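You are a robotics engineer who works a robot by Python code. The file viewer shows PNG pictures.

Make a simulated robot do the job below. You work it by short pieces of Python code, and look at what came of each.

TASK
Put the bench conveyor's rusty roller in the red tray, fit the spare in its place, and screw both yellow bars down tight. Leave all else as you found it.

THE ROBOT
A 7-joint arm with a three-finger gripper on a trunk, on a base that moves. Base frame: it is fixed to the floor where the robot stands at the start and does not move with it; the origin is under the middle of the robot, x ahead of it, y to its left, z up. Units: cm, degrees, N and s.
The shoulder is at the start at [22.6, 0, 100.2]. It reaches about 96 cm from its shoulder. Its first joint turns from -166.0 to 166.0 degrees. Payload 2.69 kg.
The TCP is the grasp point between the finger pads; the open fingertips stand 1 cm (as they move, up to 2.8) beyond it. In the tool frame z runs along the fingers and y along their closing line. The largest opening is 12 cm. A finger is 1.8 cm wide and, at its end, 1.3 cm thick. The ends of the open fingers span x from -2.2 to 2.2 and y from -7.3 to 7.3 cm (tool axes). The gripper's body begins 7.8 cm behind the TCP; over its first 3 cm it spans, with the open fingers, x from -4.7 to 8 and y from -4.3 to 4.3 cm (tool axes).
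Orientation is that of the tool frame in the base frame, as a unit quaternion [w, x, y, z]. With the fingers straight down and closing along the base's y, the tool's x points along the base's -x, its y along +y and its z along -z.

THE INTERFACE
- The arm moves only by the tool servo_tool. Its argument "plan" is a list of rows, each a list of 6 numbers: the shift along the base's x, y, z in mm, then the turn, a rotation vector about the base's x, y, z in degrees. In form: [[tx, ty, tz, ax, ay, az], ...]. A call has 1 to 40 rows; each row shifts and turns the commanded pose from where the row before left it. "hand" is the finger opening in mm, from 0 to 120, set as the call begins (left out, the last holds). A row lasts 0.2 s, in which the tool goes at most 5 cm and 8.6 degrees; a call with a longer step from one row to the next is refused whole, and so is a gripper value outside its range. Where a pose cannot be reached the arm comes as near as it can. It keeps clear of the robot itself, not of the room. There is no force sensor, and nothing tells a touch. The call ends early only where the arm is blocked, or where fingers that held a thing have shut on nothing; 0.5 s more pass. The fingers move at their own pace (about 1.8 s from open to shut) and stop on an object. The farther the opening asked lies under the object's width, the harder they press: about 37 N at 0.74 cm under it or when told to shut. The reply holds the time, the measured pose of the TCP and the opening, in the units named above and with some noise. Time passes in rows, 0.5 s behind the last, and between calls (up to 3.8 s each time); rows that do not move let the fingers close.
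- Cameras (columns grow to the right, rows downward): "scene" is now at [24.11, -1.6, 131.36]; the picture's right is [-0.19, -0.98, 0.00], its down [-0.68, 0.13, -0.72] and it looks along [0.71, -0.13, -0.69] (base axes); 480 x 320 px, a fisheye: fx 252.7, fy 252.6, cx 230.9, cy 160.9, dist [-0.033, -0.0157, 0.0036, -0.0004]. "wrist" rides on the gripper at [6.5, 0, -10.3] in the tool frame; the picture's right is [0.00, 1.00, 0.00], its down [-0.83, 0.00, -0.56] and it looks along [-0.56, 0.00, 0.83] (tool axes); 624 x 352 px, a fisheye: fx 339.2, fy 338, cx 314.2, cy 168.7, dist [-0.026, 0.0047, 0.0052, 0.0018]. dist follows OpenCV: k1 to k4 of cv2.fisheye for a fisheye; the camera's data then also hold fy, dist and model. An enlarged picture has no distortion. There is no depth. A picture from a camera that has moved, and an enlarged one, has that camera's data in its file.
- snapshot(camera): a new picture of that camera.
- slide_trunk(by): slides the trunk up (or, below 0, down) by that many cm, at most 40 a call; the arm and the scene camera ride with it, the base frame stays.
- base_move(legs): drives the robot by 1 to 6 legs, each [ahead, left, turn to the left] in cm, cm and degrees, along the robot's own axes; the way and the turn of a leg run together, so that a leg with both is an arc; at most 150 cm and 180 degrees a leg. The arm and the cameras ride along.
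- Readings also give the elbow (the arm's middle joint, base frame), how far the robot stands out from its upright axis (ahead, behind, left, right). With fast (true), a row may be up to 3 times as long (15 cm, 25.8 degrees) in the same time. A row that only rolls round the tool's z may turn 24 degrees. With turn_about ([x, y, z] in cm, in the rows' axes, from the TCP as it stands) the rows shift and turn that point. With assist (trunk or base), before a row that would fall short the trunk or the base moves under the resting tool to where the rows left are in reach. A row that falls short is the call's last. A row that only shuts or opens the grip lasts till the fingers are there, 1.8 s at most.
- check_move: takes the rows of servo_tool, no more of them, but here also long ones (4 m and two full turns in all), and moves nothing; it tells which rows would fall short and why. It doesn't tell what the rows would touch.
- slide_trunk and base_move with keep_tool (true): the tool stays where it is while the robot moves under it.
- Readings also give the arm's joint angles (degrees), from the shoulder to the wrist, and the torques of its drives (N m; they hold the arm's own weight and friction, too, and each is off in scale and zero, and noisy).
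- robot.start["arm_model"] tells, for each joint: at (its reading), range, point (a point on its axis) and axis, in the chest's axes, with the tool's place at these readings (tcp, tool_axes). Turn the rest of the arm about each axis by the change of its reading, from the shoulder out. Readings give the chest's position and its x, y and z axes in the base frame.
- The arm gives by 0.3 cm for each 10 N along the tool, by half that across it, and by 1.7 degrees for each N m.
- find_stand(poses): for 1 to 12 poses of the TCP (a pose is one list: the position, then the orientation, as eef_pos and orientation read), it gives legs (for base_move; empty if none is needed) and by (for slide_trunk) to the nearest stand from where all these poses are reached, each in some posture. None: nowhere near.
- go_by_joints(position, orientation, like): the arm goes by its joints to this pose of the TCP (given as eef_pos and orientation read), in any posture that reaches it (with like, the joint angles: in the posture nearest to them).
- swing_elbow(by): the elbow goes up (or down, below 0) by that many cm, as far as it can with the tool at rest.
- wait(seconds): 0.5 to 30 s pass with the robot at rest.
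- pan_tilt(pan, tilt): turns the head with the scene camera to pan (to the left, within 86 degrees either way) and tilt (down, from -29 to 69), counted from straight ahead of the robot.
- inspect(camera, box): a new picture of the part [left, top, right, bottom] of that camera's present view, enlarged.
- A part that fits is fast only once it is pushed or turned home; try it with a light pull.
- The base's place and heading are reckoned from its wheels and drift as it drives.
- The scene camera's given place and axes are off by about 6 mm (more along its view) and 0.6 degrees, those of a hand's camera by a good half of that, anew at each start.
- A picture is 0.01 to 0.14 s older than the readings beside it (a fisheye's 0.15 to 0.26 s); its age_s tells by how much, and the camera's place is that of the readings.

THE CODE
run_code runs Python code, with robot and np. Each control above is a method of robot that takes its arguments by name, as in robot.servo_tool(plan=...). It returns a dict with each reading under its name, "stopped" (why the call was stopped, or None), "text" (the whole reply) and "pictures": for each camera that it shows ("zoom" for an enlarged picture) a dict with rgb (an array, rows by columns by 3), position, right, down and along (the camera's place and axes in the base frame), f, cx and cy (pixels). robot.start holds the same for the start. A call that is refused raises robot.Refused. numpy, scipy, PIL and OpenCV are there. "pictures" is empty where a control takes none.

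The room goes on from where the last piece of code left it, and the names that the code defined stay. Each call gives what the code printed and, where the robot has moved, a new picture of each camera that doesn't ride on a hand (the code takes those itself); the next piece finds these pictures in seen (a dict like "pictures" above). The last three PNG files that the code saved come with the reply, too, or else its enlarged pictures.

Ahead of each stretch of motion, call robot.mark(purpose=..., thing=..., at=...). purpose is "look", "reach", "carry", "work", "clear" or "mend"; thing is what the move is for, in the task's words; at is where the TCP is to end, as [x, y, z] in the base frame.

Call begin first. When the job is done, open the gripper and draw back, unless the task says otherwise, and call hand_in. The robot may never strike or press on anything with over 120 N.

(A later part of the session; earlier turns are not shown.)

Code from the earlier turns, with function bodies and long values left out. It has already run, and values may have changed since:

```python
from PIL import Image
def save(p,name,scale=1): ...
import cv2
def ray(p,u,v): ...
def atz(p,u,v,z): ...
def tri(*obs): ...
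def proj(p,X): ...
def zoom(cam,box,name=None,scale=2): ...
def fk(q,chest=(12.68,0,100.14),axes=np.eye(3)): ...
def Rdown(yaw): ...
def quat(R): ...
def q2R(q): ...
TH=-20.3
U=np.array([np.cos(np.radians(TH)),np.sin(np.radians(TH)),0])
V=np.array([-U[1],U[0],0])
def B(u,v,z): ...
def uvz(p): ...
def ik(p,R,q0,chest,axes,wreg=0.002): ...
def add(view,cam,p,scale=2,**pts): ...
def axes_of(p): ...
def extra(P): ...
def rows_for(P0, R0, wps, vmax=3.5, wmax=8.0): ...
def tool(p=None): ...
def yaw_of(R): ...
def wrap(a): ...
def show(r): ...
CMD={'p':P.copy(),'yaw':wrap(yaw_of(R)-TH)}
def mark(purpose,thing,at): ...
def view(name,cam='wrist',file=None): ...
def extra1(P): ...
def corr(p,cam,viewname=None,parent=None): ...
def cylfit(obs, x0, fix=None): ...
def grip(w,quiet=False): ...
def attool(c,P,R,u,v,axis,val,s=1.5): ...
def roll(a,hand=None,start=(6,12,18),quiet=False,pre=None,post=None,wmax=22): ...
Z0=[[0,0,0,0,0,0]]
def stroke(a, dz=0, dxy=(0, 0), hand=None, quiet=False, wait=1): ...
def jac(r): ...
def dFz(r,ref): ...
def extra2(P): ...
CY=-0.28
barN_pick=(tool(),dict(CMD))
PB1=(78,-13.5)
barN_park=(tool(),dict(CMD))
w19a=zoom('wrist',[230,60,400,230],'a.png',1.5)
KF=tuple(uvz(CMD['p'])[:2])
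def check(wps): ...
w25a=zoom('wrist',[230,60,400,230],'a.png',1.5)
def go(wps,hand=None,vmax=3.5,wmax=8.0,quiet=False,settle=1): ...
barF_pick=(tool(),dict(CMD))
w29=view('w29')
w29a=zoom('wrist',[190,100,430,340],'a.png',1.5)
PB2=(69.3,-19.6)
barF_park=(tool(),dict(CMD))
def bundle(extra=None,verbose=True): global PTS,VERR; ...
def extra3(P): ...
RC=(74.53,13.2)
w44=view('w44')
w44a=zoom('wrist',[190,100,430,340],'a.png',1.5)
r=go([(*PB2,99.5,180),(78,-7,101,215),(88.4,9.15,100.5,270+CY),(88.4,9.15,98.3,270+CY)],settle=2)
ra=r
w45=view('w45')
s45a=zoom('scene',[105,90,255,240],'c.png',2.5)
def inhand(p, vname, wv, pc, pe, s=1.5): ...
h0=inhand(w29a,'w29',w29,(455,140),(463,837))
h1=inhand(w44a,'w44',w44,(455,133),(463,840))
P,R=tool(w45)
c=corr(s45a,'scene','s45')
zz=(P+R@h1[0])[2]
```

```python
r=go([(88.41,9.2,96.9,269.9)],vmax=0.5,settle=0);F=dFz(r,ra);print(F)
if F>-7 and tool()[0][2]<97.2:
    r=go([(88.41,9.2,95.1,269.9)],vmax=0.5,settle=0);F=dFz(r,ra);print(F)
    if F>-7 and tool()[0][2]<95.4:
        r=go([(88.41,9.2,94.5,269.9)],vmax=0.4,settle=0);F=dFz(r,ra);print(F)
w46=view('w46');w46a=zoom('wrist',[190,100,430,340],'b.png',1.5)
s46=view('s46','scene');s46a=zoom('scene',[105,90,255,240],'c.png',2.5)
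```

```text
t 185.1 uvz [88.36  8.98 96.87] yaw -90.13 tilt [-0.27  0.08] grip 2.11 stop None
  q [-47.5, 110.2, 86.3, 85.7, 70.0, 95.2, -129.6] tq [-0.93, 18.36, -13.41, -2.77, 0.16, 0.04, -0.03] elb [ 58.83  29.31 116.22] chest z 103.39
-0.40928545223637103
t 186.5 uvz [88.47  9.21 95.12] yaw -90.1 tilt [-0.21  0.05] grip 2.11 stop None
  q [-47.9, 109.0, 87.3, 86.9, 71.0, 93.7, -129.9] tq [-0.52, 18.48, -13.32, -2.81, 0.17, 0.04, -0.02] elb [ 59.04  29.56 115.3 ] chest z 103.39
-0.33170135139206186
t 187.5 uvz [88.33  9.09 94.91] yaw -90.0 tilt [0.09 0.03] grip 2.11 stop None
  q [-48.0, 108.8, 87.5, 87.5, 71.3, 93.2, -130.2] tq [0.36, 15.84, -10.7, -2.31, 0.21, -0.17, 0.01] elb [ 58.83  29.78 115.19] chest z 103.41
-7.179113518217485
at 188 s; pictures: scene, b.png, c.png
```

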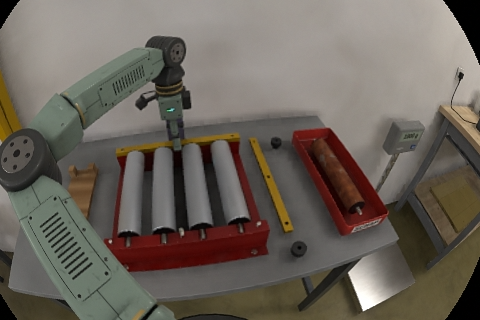

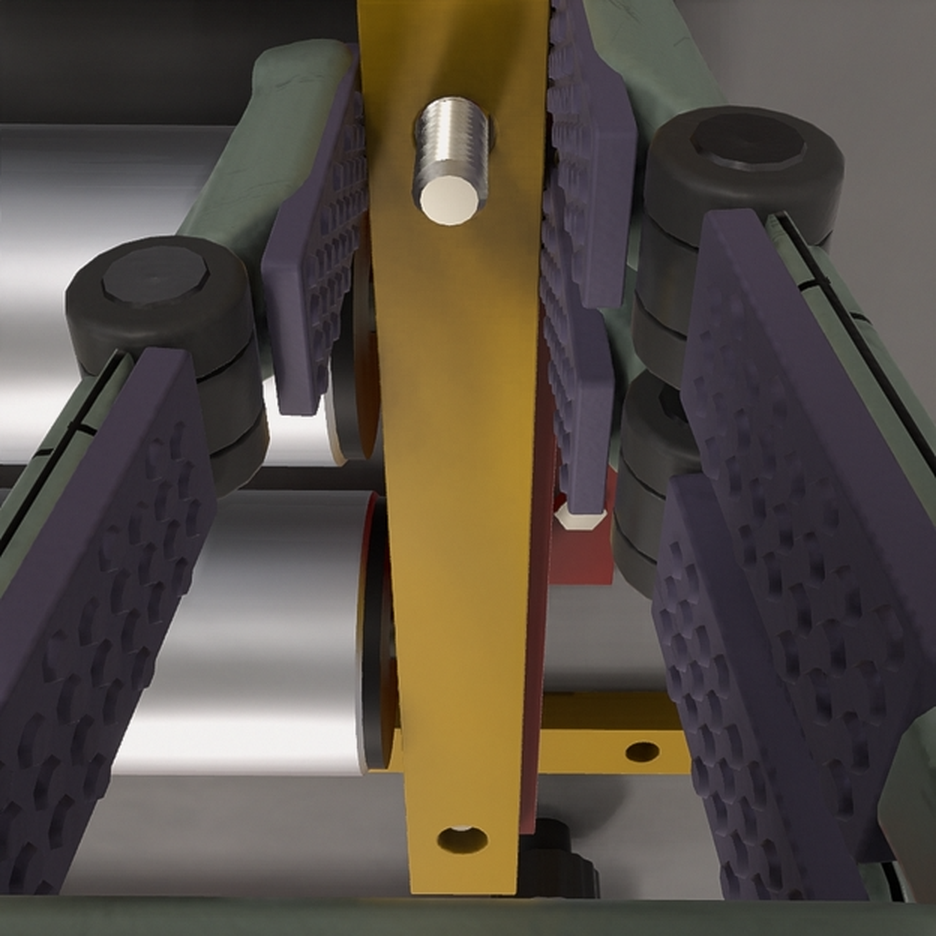

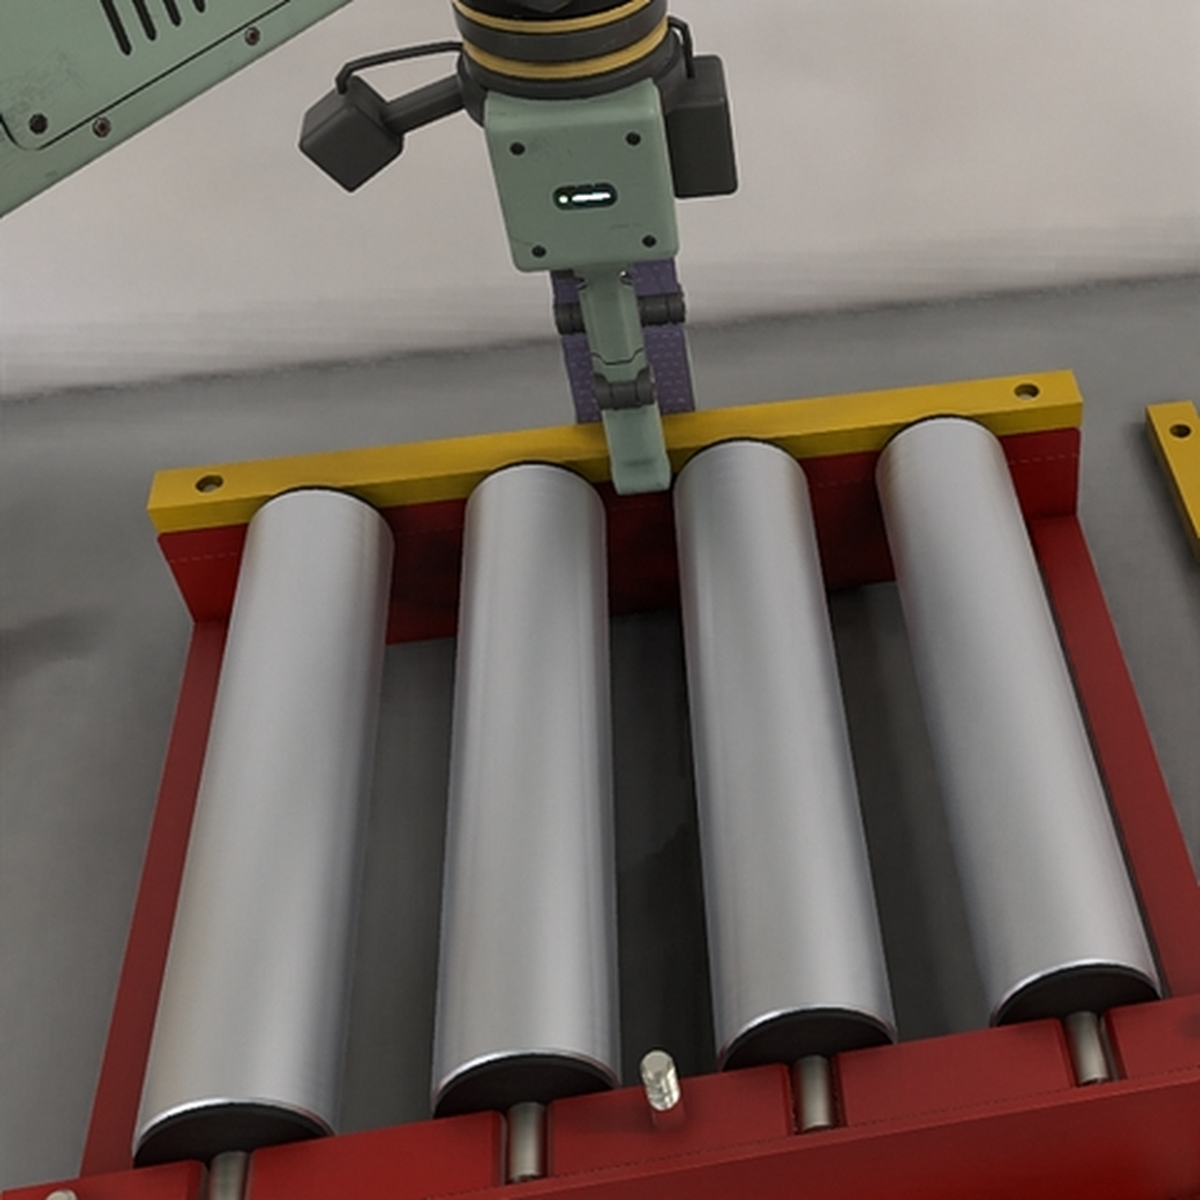

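```python
k2=uvz(atz(corr(w25a,'wrist','w25'),420/1.5,489/1.5,87.92));print(k2)
mark('clear','far yellow bar',(*KF,99.5))
r=grip(46)
mark('reach','knob of the far yellow bar',(k2[0],k2[1],88.9))
r=go([(88.41,9.2,99,270),(88.6,5,100,270),(90,-15,99,270),(k2[0]+.05,k2[1]+.08,94.5,270),(k2[0]+.05,k2[1]+.08,88.85,270)],vmax=3,settle=2)
w47=view('w47');w47a=zoom('wrist',[230,60,400,230],'a.png',1.5)
P,R=tool(w47);print('centred at',proj(corr(w47a,'wrist','w47'),[P+R[:,2]*(P[2]-87.92)])*1.5)
```

```text
[ 90.51 -19.87  87.92]
t 188.5 uvz [88.39  9.21 94.51] yaw -90.15 tilt [0.13 0.02] grip 4.62 stop None
  q [-48.1, 108.6, 87.7, 87.7, 71.5, 92.9, -130.2] tq [-1.02, 18.18, -12.75, -2.55, 0.17, 0.03, -0.05] elb [ 58.98  30.02 114.93] chest z 103.39
t 192.2 uvz [ 90.44 -19.89  88.73] yaw -90.03 tilt [0.09 0.06] grip 4.55 stop None
  q [-8.9, 104.5, 97.2, 68.0, 73.9, 88.9, -147.8] tq [-1.18, 21.75, -11.82, -2.1, 0.09, 0.04, 0.0] elb [ 68.2    8.98 111.84] chest z 103.29
centred at [[409.2  499.66]]
at 192 s; pictures: scene, a.png
```

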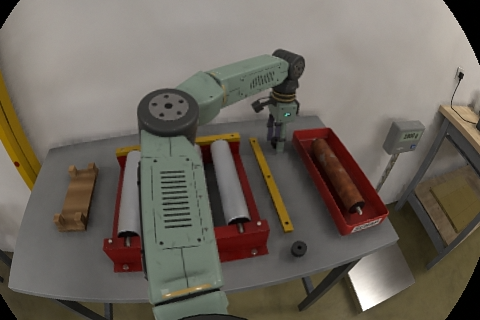

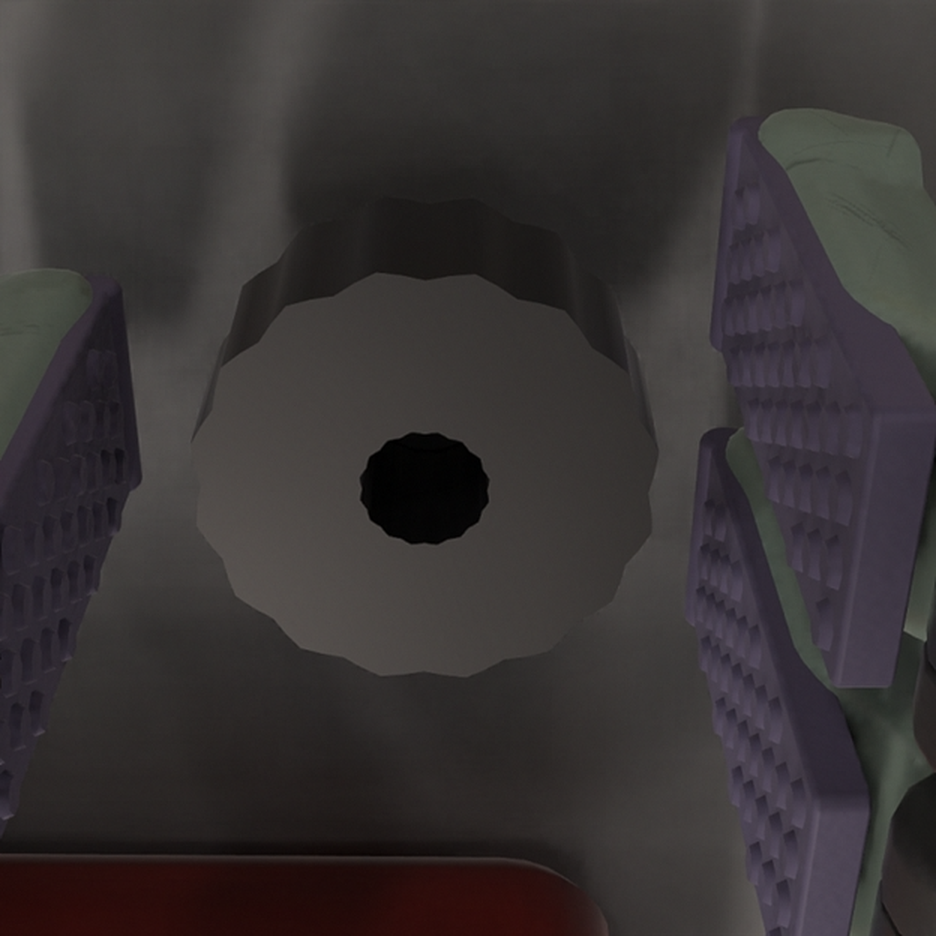

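```python
r=grip(24)
mark('carry','knob of the far yellow bar',(*KF,97.4))
r=go([(90.5,-19.8,95,270),(90,-14,100,275),(*KF,101.3,302),(*KF,100.0,302)],vmax=3,settle=2);ra=r
w48=view('w48');w48a=zoom('wrist',[230,10,400,180],'a.png',1.5)
s48=view('s48','scene');s48a=zoom('scene',[145,95,205,155],'c.png')
P,R=tool(w48);c=corr(w48a,'wrist','w48')
print('stud base predicted',proj(c,[B(88.35,9.36,93.2)])*1.5,'knob on axis',proj(c,[P+R[:,2]*.9])*1.5)
```

```text
t 193.4 uvz [ 90.44 -19.89  88.73] yaw -90.04 tilt [0.09 0.05] grip 3.29 stop None
  q [-8.9, 104.5, 97.2, 68.0, 73.9, 88.9, -147.8] tq [-0.61, 21.63, -11.52, -2.41, 0.1, 0.1, 0.0] elb [ 68.2    8.98 111.84] chest z 103.29
t 197.0 uvz [88.32  9.31 99.92] yaw -57.88 tilt [ 0.06 -0.1 ] grip 3.29 stop None
  q [-47.7, 115.2, 87.5, 83.5, 65.1, 94.8, -159.4] tq [-1.38, 17.32, -11.88, -3.13, 0.14, 0.13, 0.03] elb [ 58.08  28.55 119.08] chest z 103.34
stud base predicted [[432.15 490.11]] knob on axis [[412.13 773.18]]
at 197 s; pictures: scene, a.png, c.png
```

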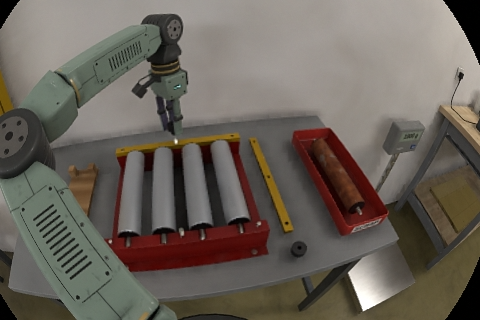

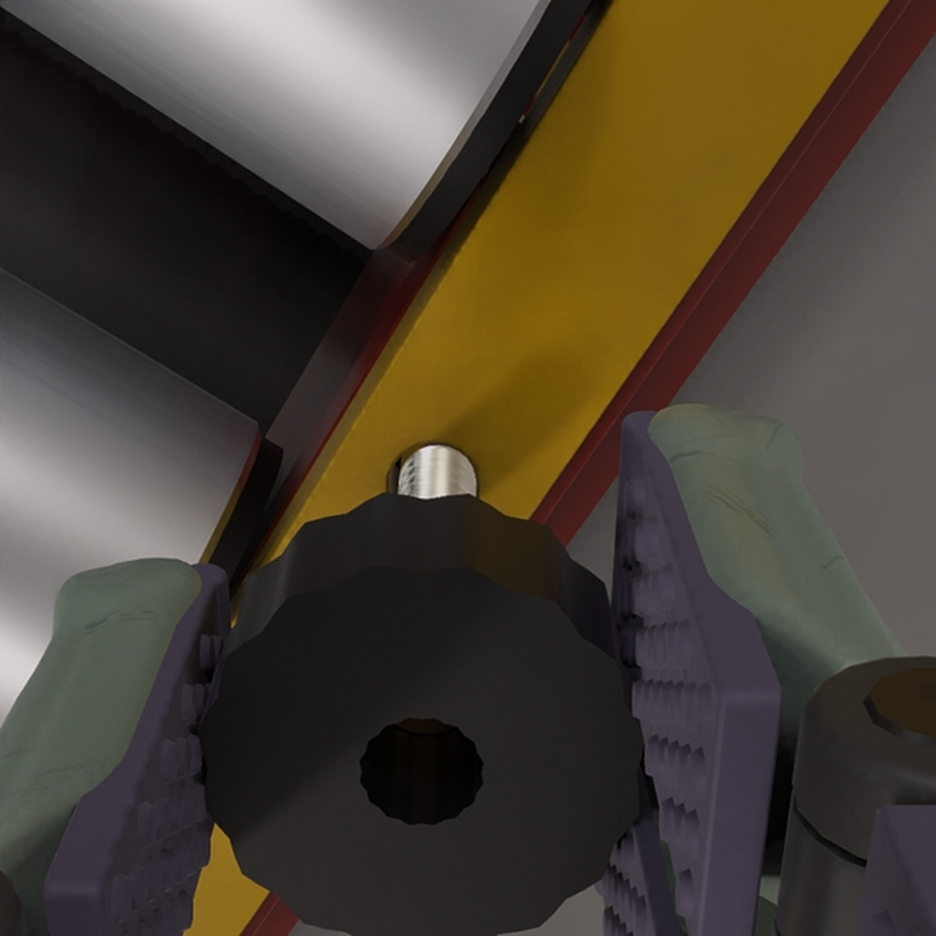

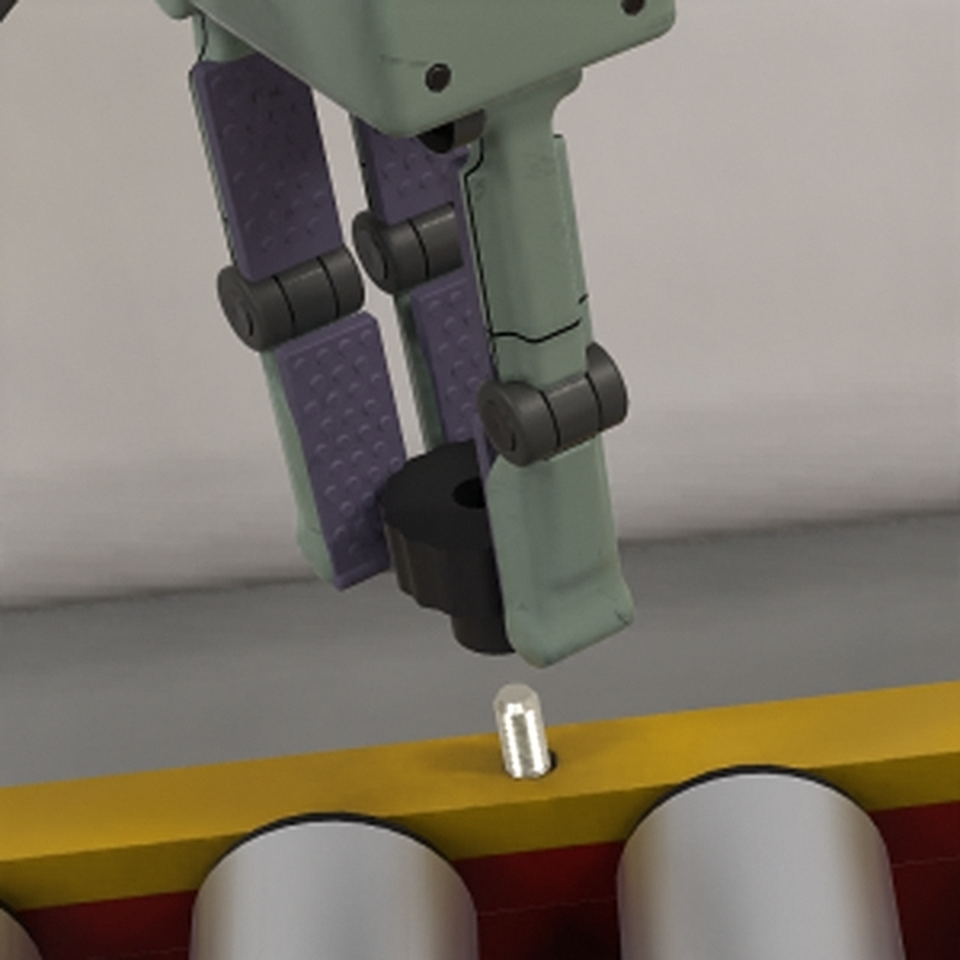

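```python
r=go([(88.39,9.38,97.9,302)],vmax=0.5,settle=0);F=dFz(r,ra);print(F)
if F>-7 and tool()[0][2]<98.2:
    r=go([(88.39,9.36,97.15,302)],vmax=0.4,settle=0);F=dFz(r,ra);print(F)
w49=view('w49');w49a=zoom('wrist',[230,60,400,230],'a.png',1.5)
s49a=zoom('scene',[145,105,205,165],'c.png')
```

```text
t 198.8 uvz [88.25  9.37 97.74] yaw -57.93 tilt [ 0.05 -0.09] grip 3.29 stop None
  q [-48.0, 113.8, 88.8, 85.2, 66.3, 92.8, -160.1] tq [-0.62, 17.4, -12.03, -3.17, 0.13, -0.01, -0.06] elb [ 58.16  28.81 118.02] chest z 103.34
0.30391598767585987
t 199.9 uvz [88.39  9.31 97.3 ] yaw -57.85 tilt [ 0.04 -0.15] grip 3.29 stop None
  q [-48.1, 113.5, 89.1, 85.6, 66.5, 92.4, -160.2] tq [-0.97, 15.57, -10.43, -2.24, -0.08, 0.0, -0.03] elb [ 57.98  28.53 117.67] chest z 103.35
-4.438973273112838
at 200 s; pictures: scene, a.png, c.png
```

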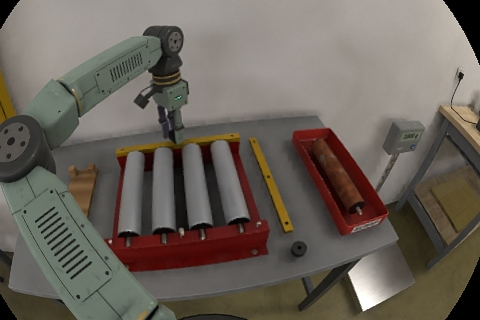

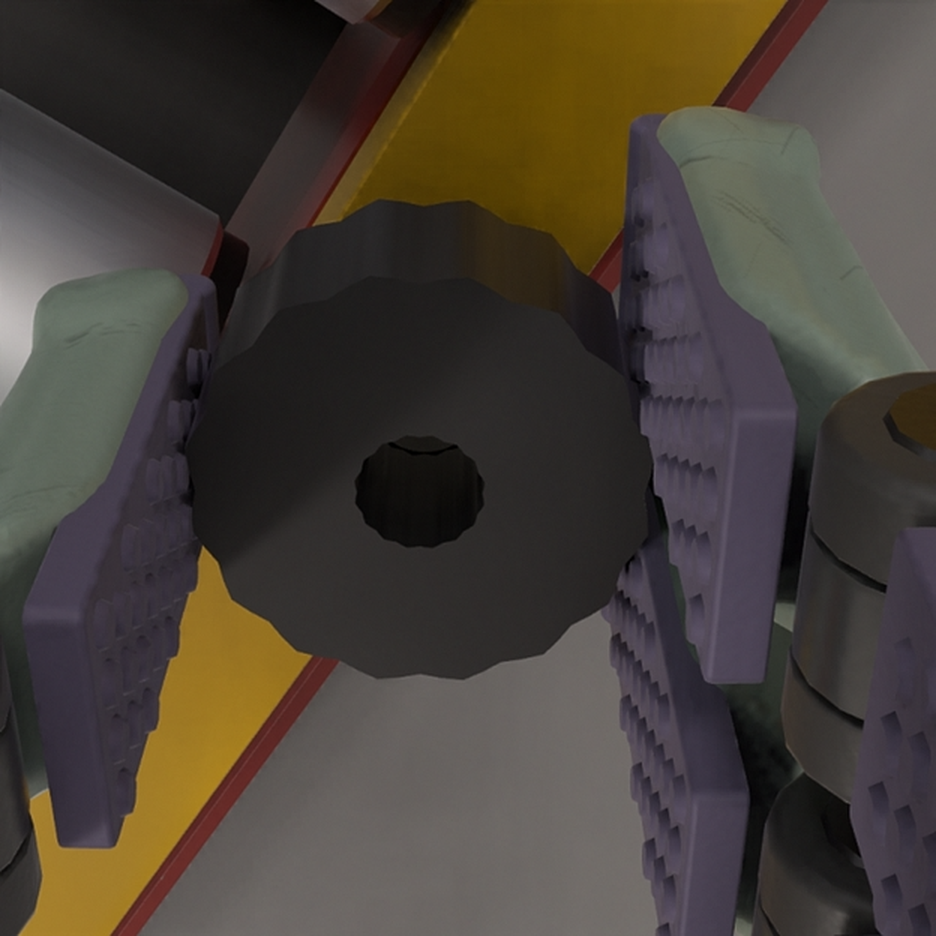

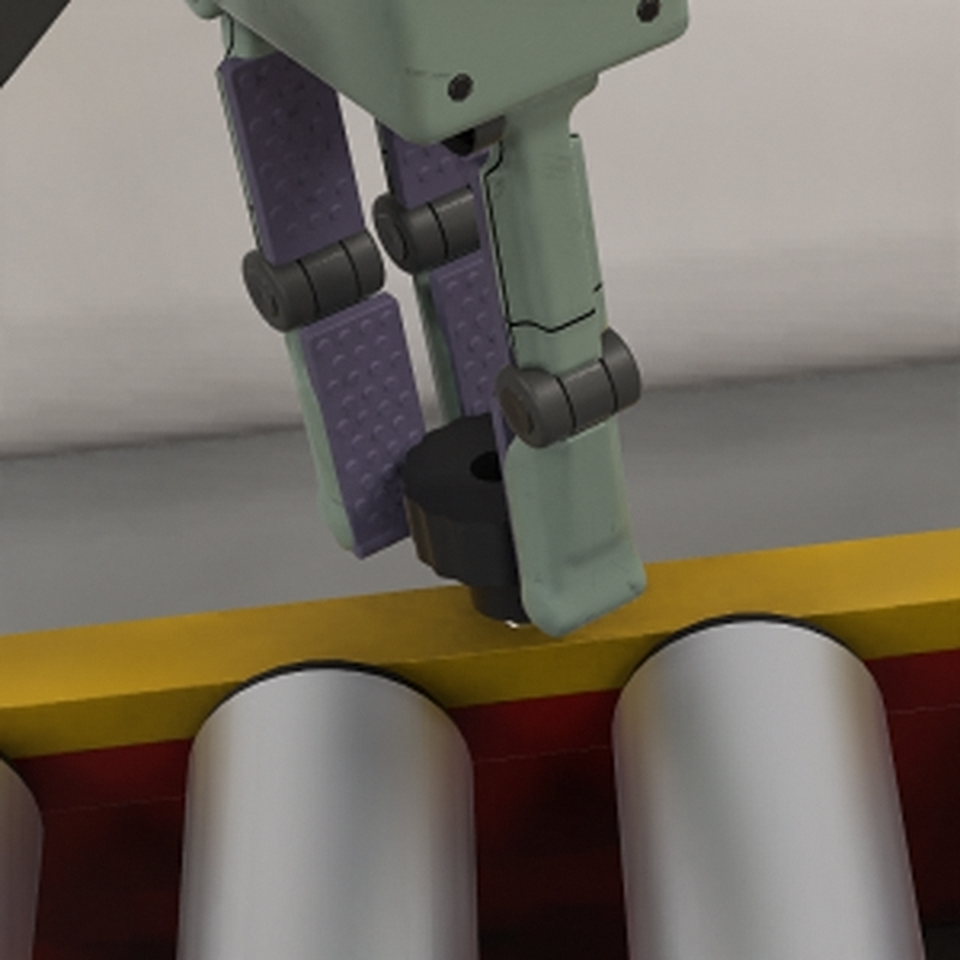

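```python
mark('work','knob of the far yellow bar',(*KF,97))
r=stroke(-330,dz=-0.12);tot=330
w50=view('w50');w50a=zoom('wrist',[230,60,400,230],'a.png',1.5)
for k in range(2):
    if abs(r['joint torques'][6])>0.3 or r['stopped']: break
    r=stroke(330,dz=0.25 if k==0 else 0.05,hand=44,quiet=True)
    r=grip(24,True);za=tool()[0][2]
    r=stroke(-330,dz=-0.16);tot+=330;print(tot,'sank',za-tool()[0][2],'cmd',CMD['p'][2])
w51=view('w51');w51a=zoom('wrist',[230,60,400,230],'b.png',1.5)
s51a=zoom('scene',[145,105,205,165],'c.png')
```

```text
t 204.0 uvz [88.21  9.29 97.3 ] yaw -28.1 tilt [ 0.02 -0.24] grip 3.29 stop None
  q [-46.9, 103.0, 78.1, 85.5, 77.6, 102.4, 166.7] tq [-0.16, 15.19, -10.1, -1.24, -0.02, 0.09, 0.0] elb [ 60.05  30.2  112.19] chest z 103.27
t 213.6 uvz [88.42  9.27 97.13] yaw -27.98 tilt [0.04 0.04] grip 3.26 stop None
  q [-46.6, 102.7, 78.0, 85.5, 78.0, 102.7, 166.4] tq [-0.98, 17.09, -12.02, -1.44, 0.19, -0.02, 0.04] elb [ 60.09  29.76 111.98] chest z 103.3
660 sank 0.2500000186865208 cmd 97.12
t 223.7 uvz [88.37  9.23 97.02] yaw -28.15 tilt [0.11 0.07] grip 3.29 stop None
  q [-46.8, 102.6, 78.2, 85.8, 78.1, 102.4, 166.6] tq [-0.01, 19.58, -14.65, -2.01, 0.5, -0.11, 0.01] elb [ 59.88  29.98 111.94] chest z 103.25
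990 sank -0.01602693227896168 cmd 97.01
at 224 s; pictures: scene, a.png, b.png, c.png
```

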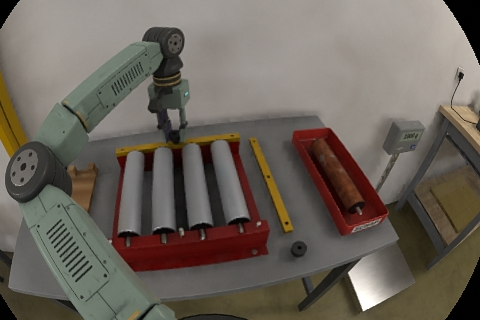

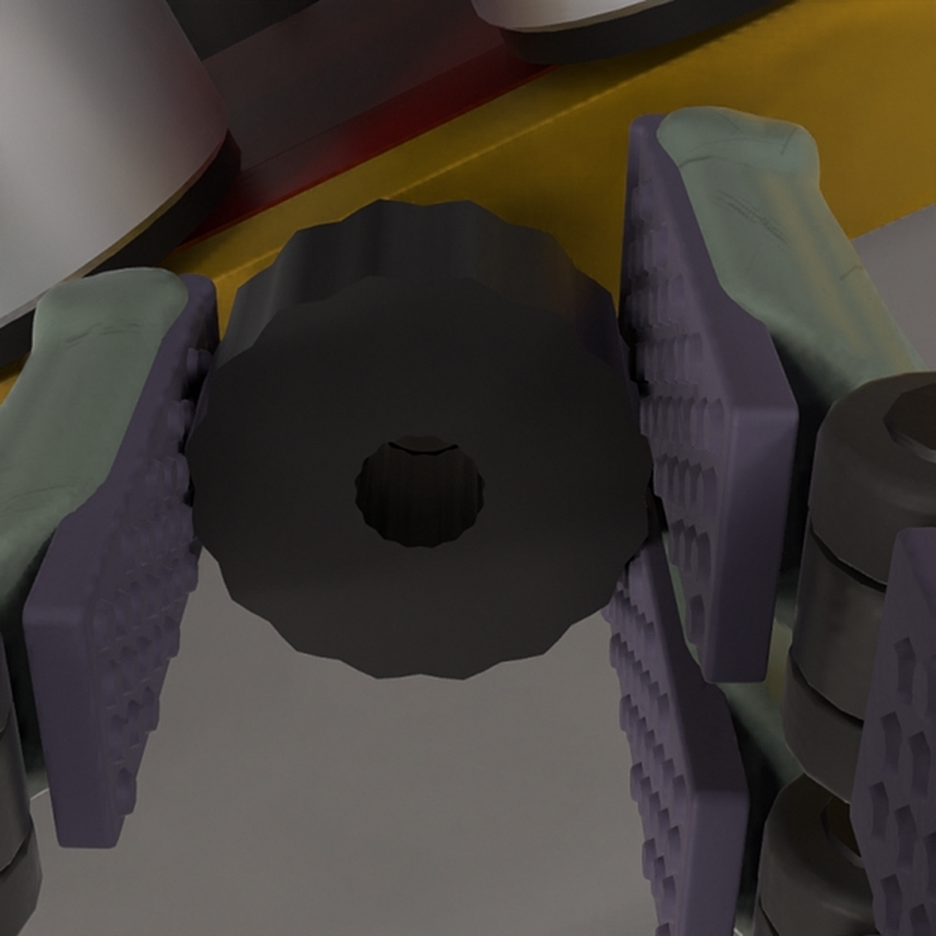

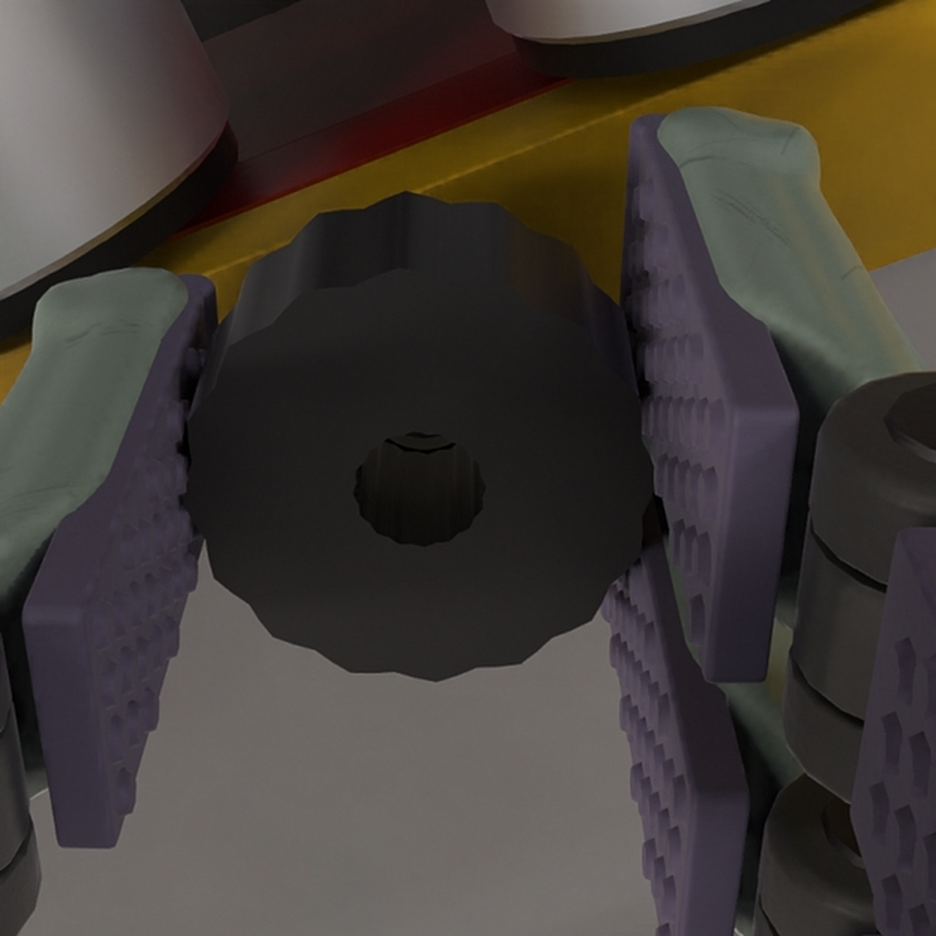

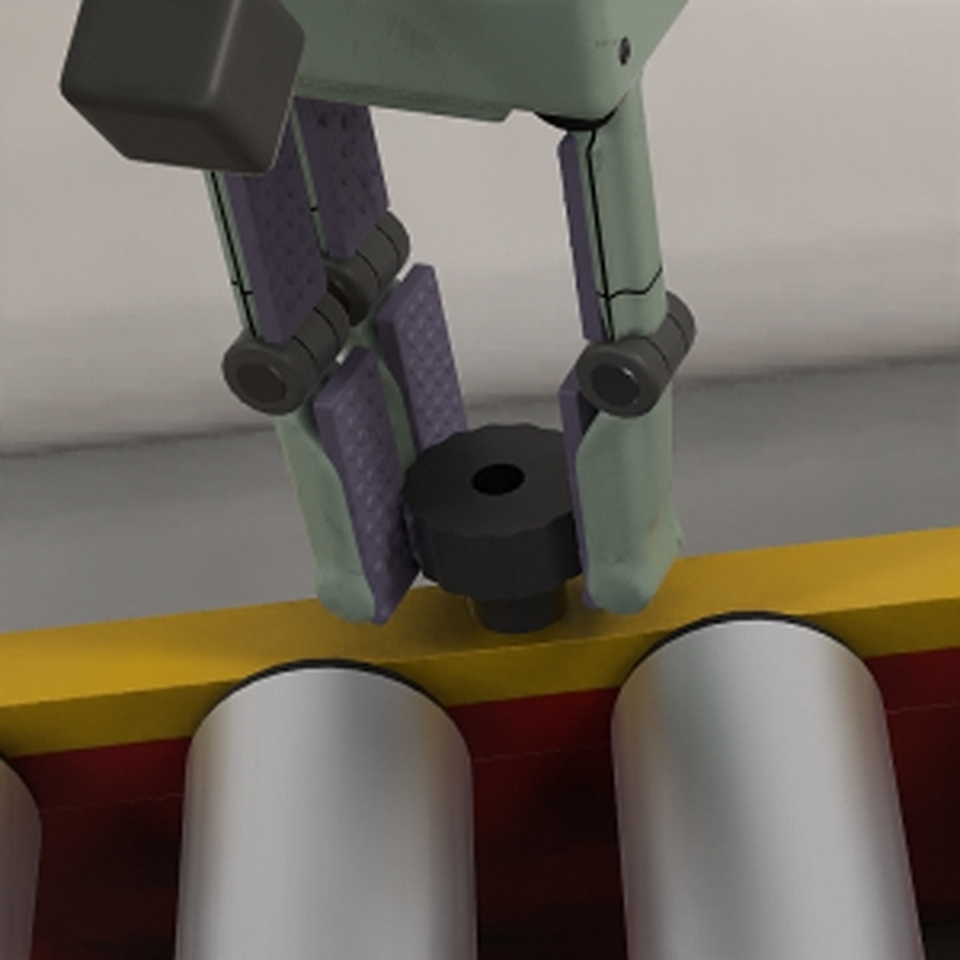

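```python
r=stroke(330,dz=0.05,hand=44,quiet=True)
r=grip(24,True)
r=stroke(-330,dz=-0.16);tot+=330;print(tot)
w52a=zoom('wrist',[230,60,400,230],'a.png',1.5)
def snug(maxa=300,step=45,lim=0.25):
    global tot
    a=0
    while a<maxa:
        rr=robot.servo_tool(plan=[[0,0,0,0,0,-step/4]]*4);CMD['yaw']-=step;a+=step;tot+=step
        P,R=tool();print(tot,'tq7',rr['joint torques'][6],'lag',round(wrap(yaw_of(R)-TH-CMD['yaw']),2),'z',round(P[2],2),'grip',rr['grip_width'],rr['stopped'])
        if abs(rr['joint torques'][6])>lim or rr['stopped']: break
    return rr
if abs(r['joint torques'][6])<0.25 and not r['stopped']:
    r=stroke(330,dz=0.05,hand=44,quiet=True)
    r=grip(20,True)
    w53a=zoom('wrist',[230,60,400,230],'a.png',1.5)
    r=stroke(-90,dz=-0.05);tot+=90
    if abs(r['joint torques'][6])<0.25: r=snug(225)
w54=view('w54');w54a=zoom('wrist',[230,60,400,230],'b.png',1.5)
s54a=zoom('scene',[145,105,205,165],'c.png');print(CMD['yaw'])
```

```text
t 234.3 uvz [88.38  9.29 96.92] yaw -28.2 tilt [-0.06 -0.17] grip 3.31 stop None
  q [-46.6, 101.5, 77.1, 85.6, 78.9, 103.4, 166.6] tq [-0.37, 15.93, -10.6, -0.88, -0.07, 0.19, 0.02] elb [ 60.26  29.81 111.52] chest z 103.27
1320
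t 241.5 uvz [88.28  9.48 96.72] yaw -148.0 tilt [-0.07 -0.07] grip 3.29 stop None
  q [-47.7, 106.7, 82.6, 86.1, 73.7, 98.3, -72.5] tq [-0.01, 18.13, -13.58, -3.31, 1.38, -0.99, -0.03] elb [ 59.41  30.32 114.04] chest z 103.21
1455 tq7 0.25 lag 0.19 z 96.67 grip 3.29 None
1500 tq7 0.67 lag 1.02 z 96.85 grip 3.33 None
122
at 244 s; pictures: scene, a.png, b.png, c.png
```

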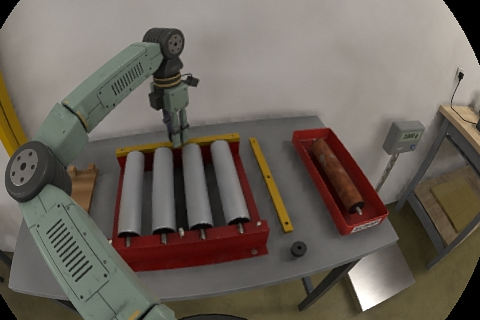

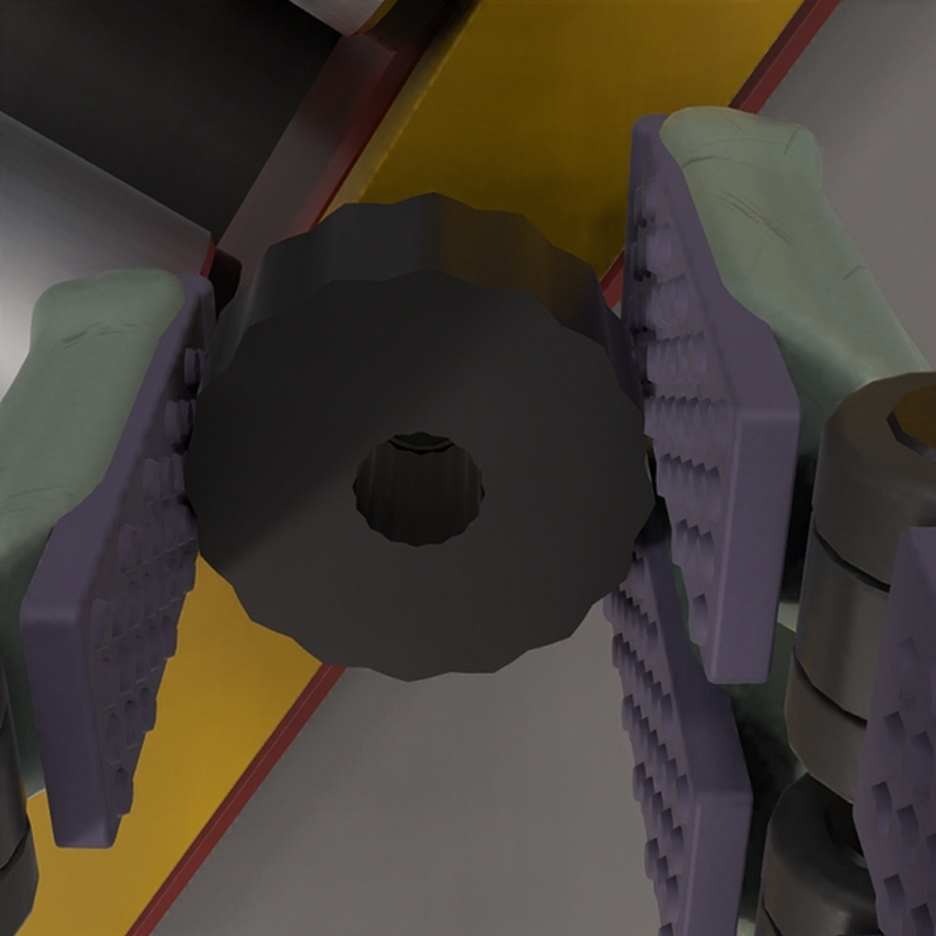

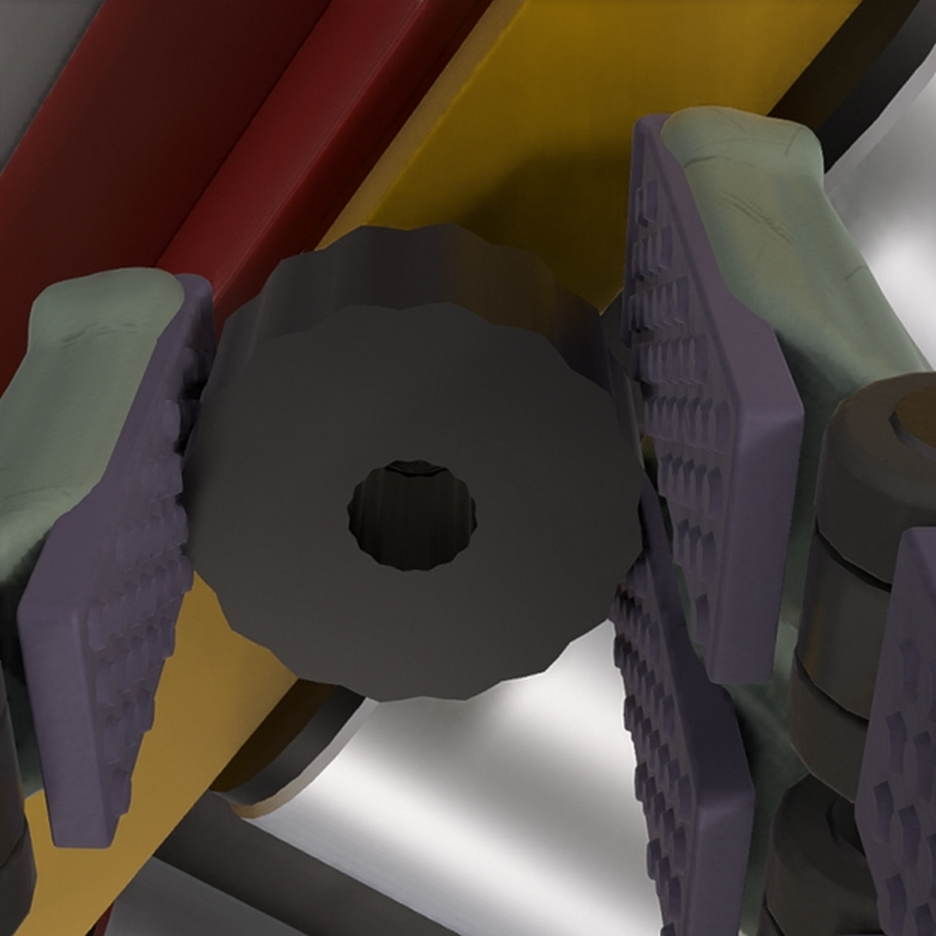

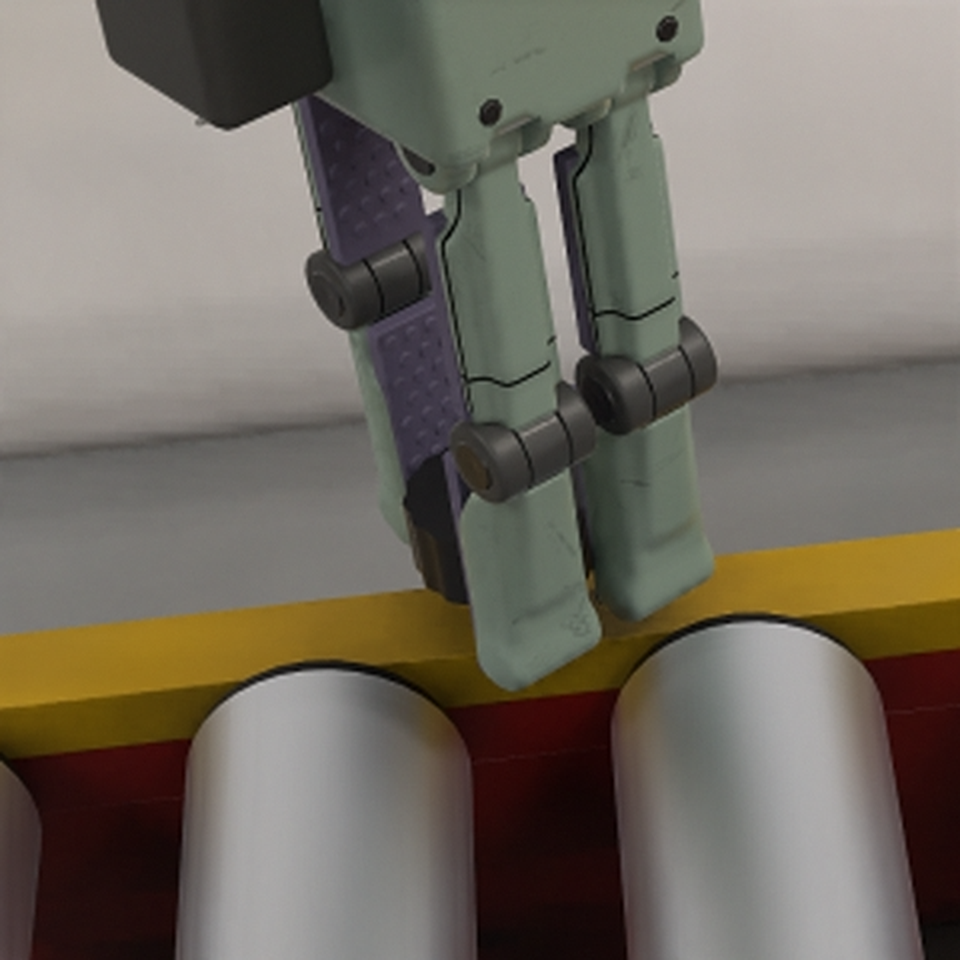

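```python
def flute(p,vname,z=96.05,guess=None):
    # rectify the knob's top face to the floor plane and fit a 16-flute outline
    c=corr(p,'wrist',vname);g=p['rgb'].astype(float).mean(2)
    sub=g[230:400,200:360];m=(cv2.GaussianBlur(sub,(0,0),1.2)<0.55*np.median(sub)).astype(np.uint8)
    n,lab,st,cen=cv2.connectedComponentsWithStats(m);i=1+np.argmax(st[1:,4]);x,y,w_,h_=st[i,:4]
    C=atz(c,200+x+w_/2-.5,230+y+h_/2-.5,z)
    S=100;xs=(np.arange(440)-219.5)/S
    X=C[None,None]+(-xs[:,None,None])*U+(-xs[None,:,None])*V
    uv=proj(c,X.reshape(-1,3)).reshape(440,440,2).astype(np.float32)
    im=cv2.remap(p['rgb'],uv[...,0],uv[...,1],cv2.INTER_CUBIC)
    im=np.clip(im.astype(float)*2.2,0,255).astype(np.uint8)
    for k in range(16):
        a=np.radians(22.5*k);cv2.line(im,(int(220+120*np.cos(a)),int(220+120*np.sin(a))),(int(220+150*np.cos(a)),int(220+150*np.sin(a))),(0,255,0),1)
    return im
ims=[flute(w19a,'w19'),flute(w54a,'w54')]
r=robot.servo_tool(plan=[[0,0,0,0,0,-5]]*3+Z0,hand=0);CMD['yaw']-=15;show(r)
w55=view('w55');w55a=zoom('wrist',[230,60,400,230],'b.png',1.5)
ims.append(flute(w55a,'w55'));Image.fromarray(np.hstack(ims)).save('a.png')
```

```text
t 244.8 uvz [88.38  9.31 96.8 ] yaw 107.65 tilt [-0.03 -0.04] grip 3.26 stop None
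  q [-46.7, 102.2, 78.0, 85.8, 78.4, 102.6, 30.8] tq [-0.53, 18.11, -13.02, -1.62, 0.25, 0.14, 0.45] elb [ 59.85  30.03 111.59] chest z 103.29
at 245 s; pictures: scene, b.png, a.png
```

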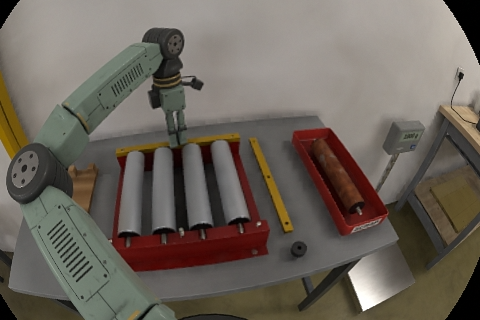

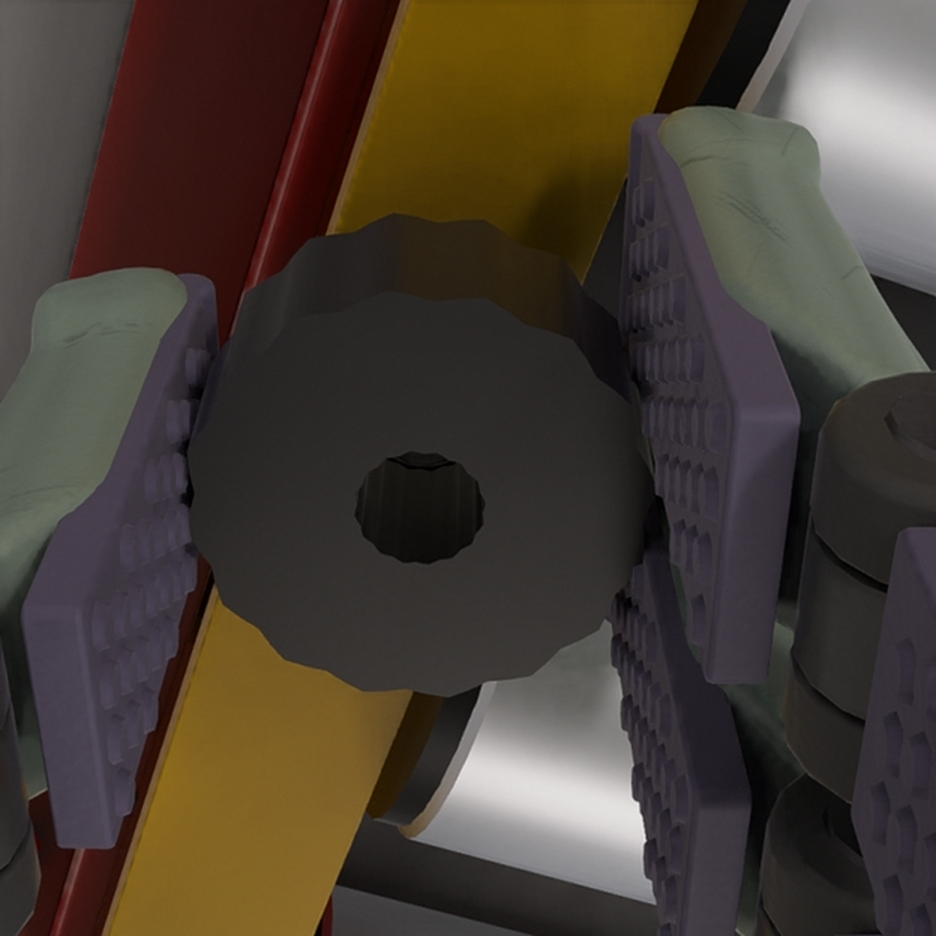

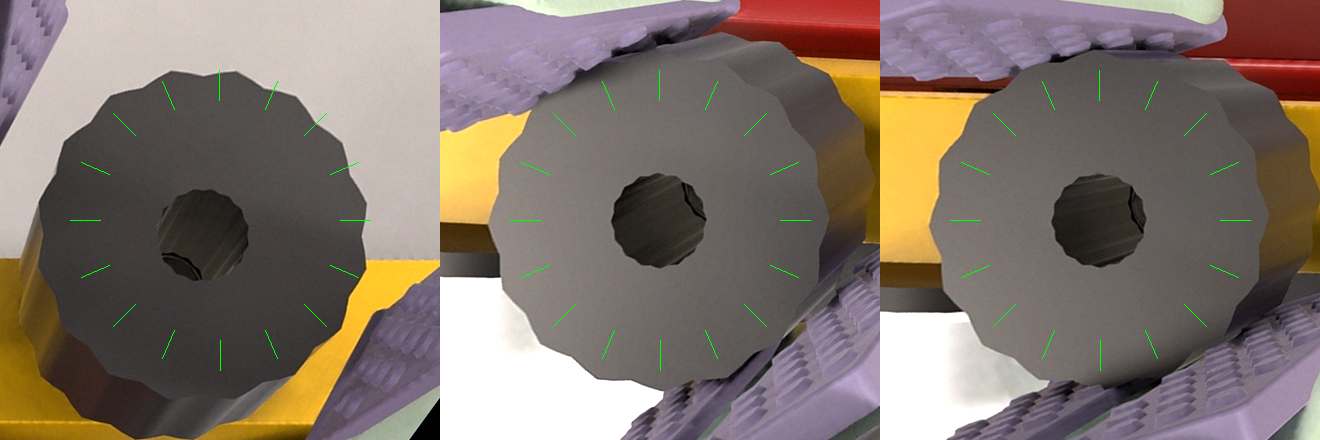

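```python
mark('clear','knob of the far yellow bar',(*KF,101))
r=grip(46)
mark('reach','near yellow bar',(*PB1,88))
r=go([(88.39,9.36,101,104),(80,-9,100.5,10),(78.1,-13.47,96,-0.2),(78.1,-13.47,88.0,-0.2)],vmax=3,settle=2)
w56=view('w56');w56a=zoom('wrist',[190,100,430,340],'a.png',1.5)
print(uvz(barN_park[0][0]),uvz(barN_pick[0][0]),barN_pick[1],uvz(barN_pick[1]['p']))
```

```text
t 245.6 uvz [88.42  9.18 96.71] yaw 107.11 tilt [-0.12 -0.1 ] grip 4.62 stop None
  q [-46.7, 102.2, 78.0, 85.8, 78.4, 102.6, 31.3] tq [-0.86, 17.99, -12.69, -1.38, 0.01, 0.11, 0.04] elb [ 59.85  30.03 111.59] chest z 103.29
t 250.1 uvz [ 78.06 -13.7   87.86] yaw -0.37 tilt [-0.1  -0.13] grip 4.62 stop None
  q [-28.2, 97.3, 83.9, 104.4, 81.4, 94.0, 103.6] tq [-1.06, 16.08, -13.5, -1.27, -0.02, 0.13, -0.04] elb [ 66.69  20.59 108.27] chest z 103.22
[ 78.   -13.58  88.06] [60.73  9.3  95.02] {'p': array([ 60.32, -12.24,  94.9 ]), 'yaw': 89.72} [60.82  9.45 94.9 ]
at 250 s; pictures: scene, a.png
```

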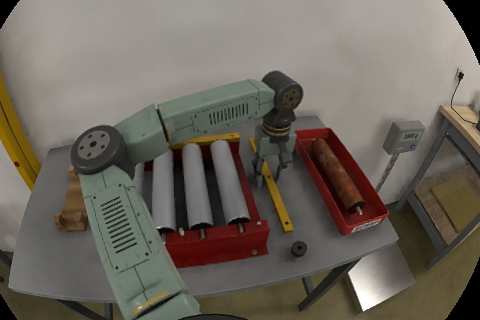

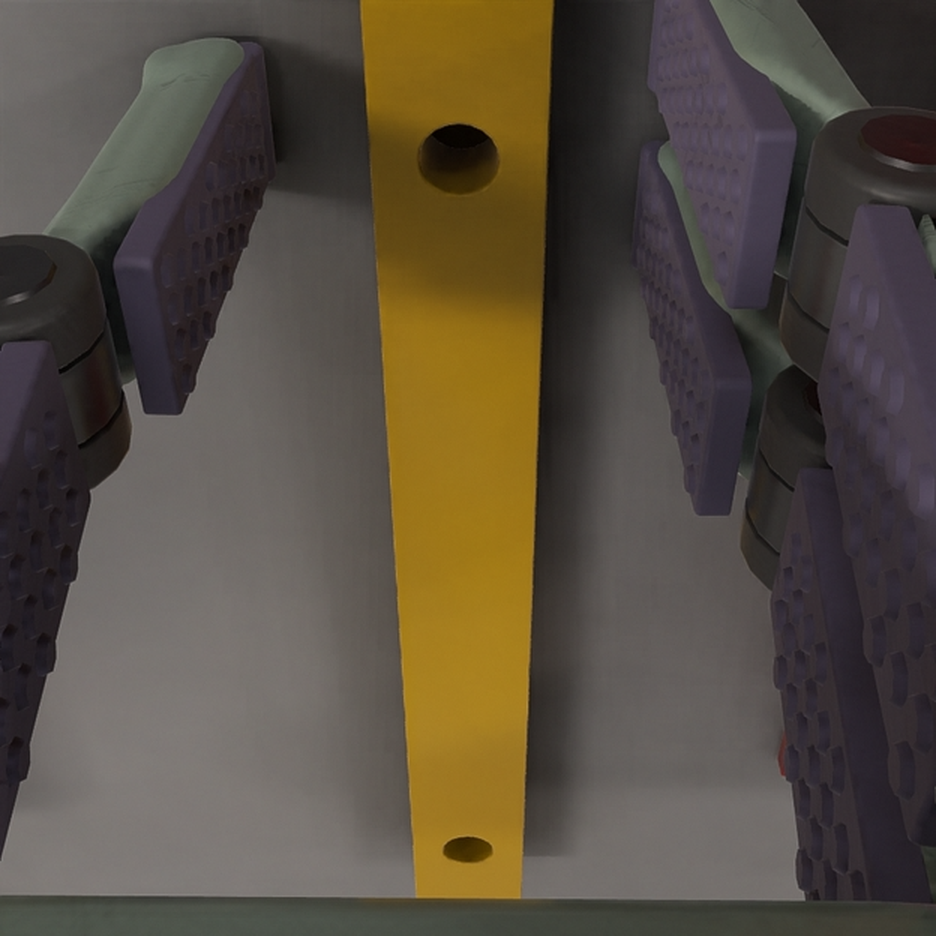

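```python
r=grip(10)
w57=view('w57');w57a=zoom('wrist',[190,100,430,340],'a.png',1.5)
mark('carry','near yellow bar',(60.7,9.4,94.8))
r=go([(78.1,-13.47,91,-0.2)],vmax=1.5,settle=0,quiet=True)
r=go([(78,-13.5,100,0),(70,-3,101.5,40),(60.8,9.5,100.5,90+CY),(60.8,9.5,98.3,90+CY)],settle=2);ra=r
w58=view('w58');w58a=zoom('wrist',[190,100,430,340],'b.png',1.5)
s58=view('s58','scene');s58a=zoom('scene',[85,120,285,300],'c.png',2.5)
```

```text
t 251.3 uvz [ 78.06 -13.7   87.87] yaw -0.34 tilt [-0.09 -0.14] grip 2.13 stop None
  q [-28.2, 97.3, 83.9, 104.4, 81.4, 94.0, 103.5] tq [-0.8, 15.9, -13.08, -1.32, 0.03, 0.09, 0.03] elb [ 66.34  20.46 108.17] chest z 103.22
t 256.6 uvz [60.9   9.43 98.13] yaw 89.6 tilt [-0.02 -0.18] grip 2.13 stop None
  q [-81.4, 108.7, 60.2, 136.8, 55.5, 95.0, 28.6] tq [-1.0, 9.23, -9.52, -4.47, 0.1, 0.05, 0.02] elb [ 41.33  39.73 116.4 ] chest z 103.18
at 257 s; pictures: scene, a.png, b.png, c.png
```

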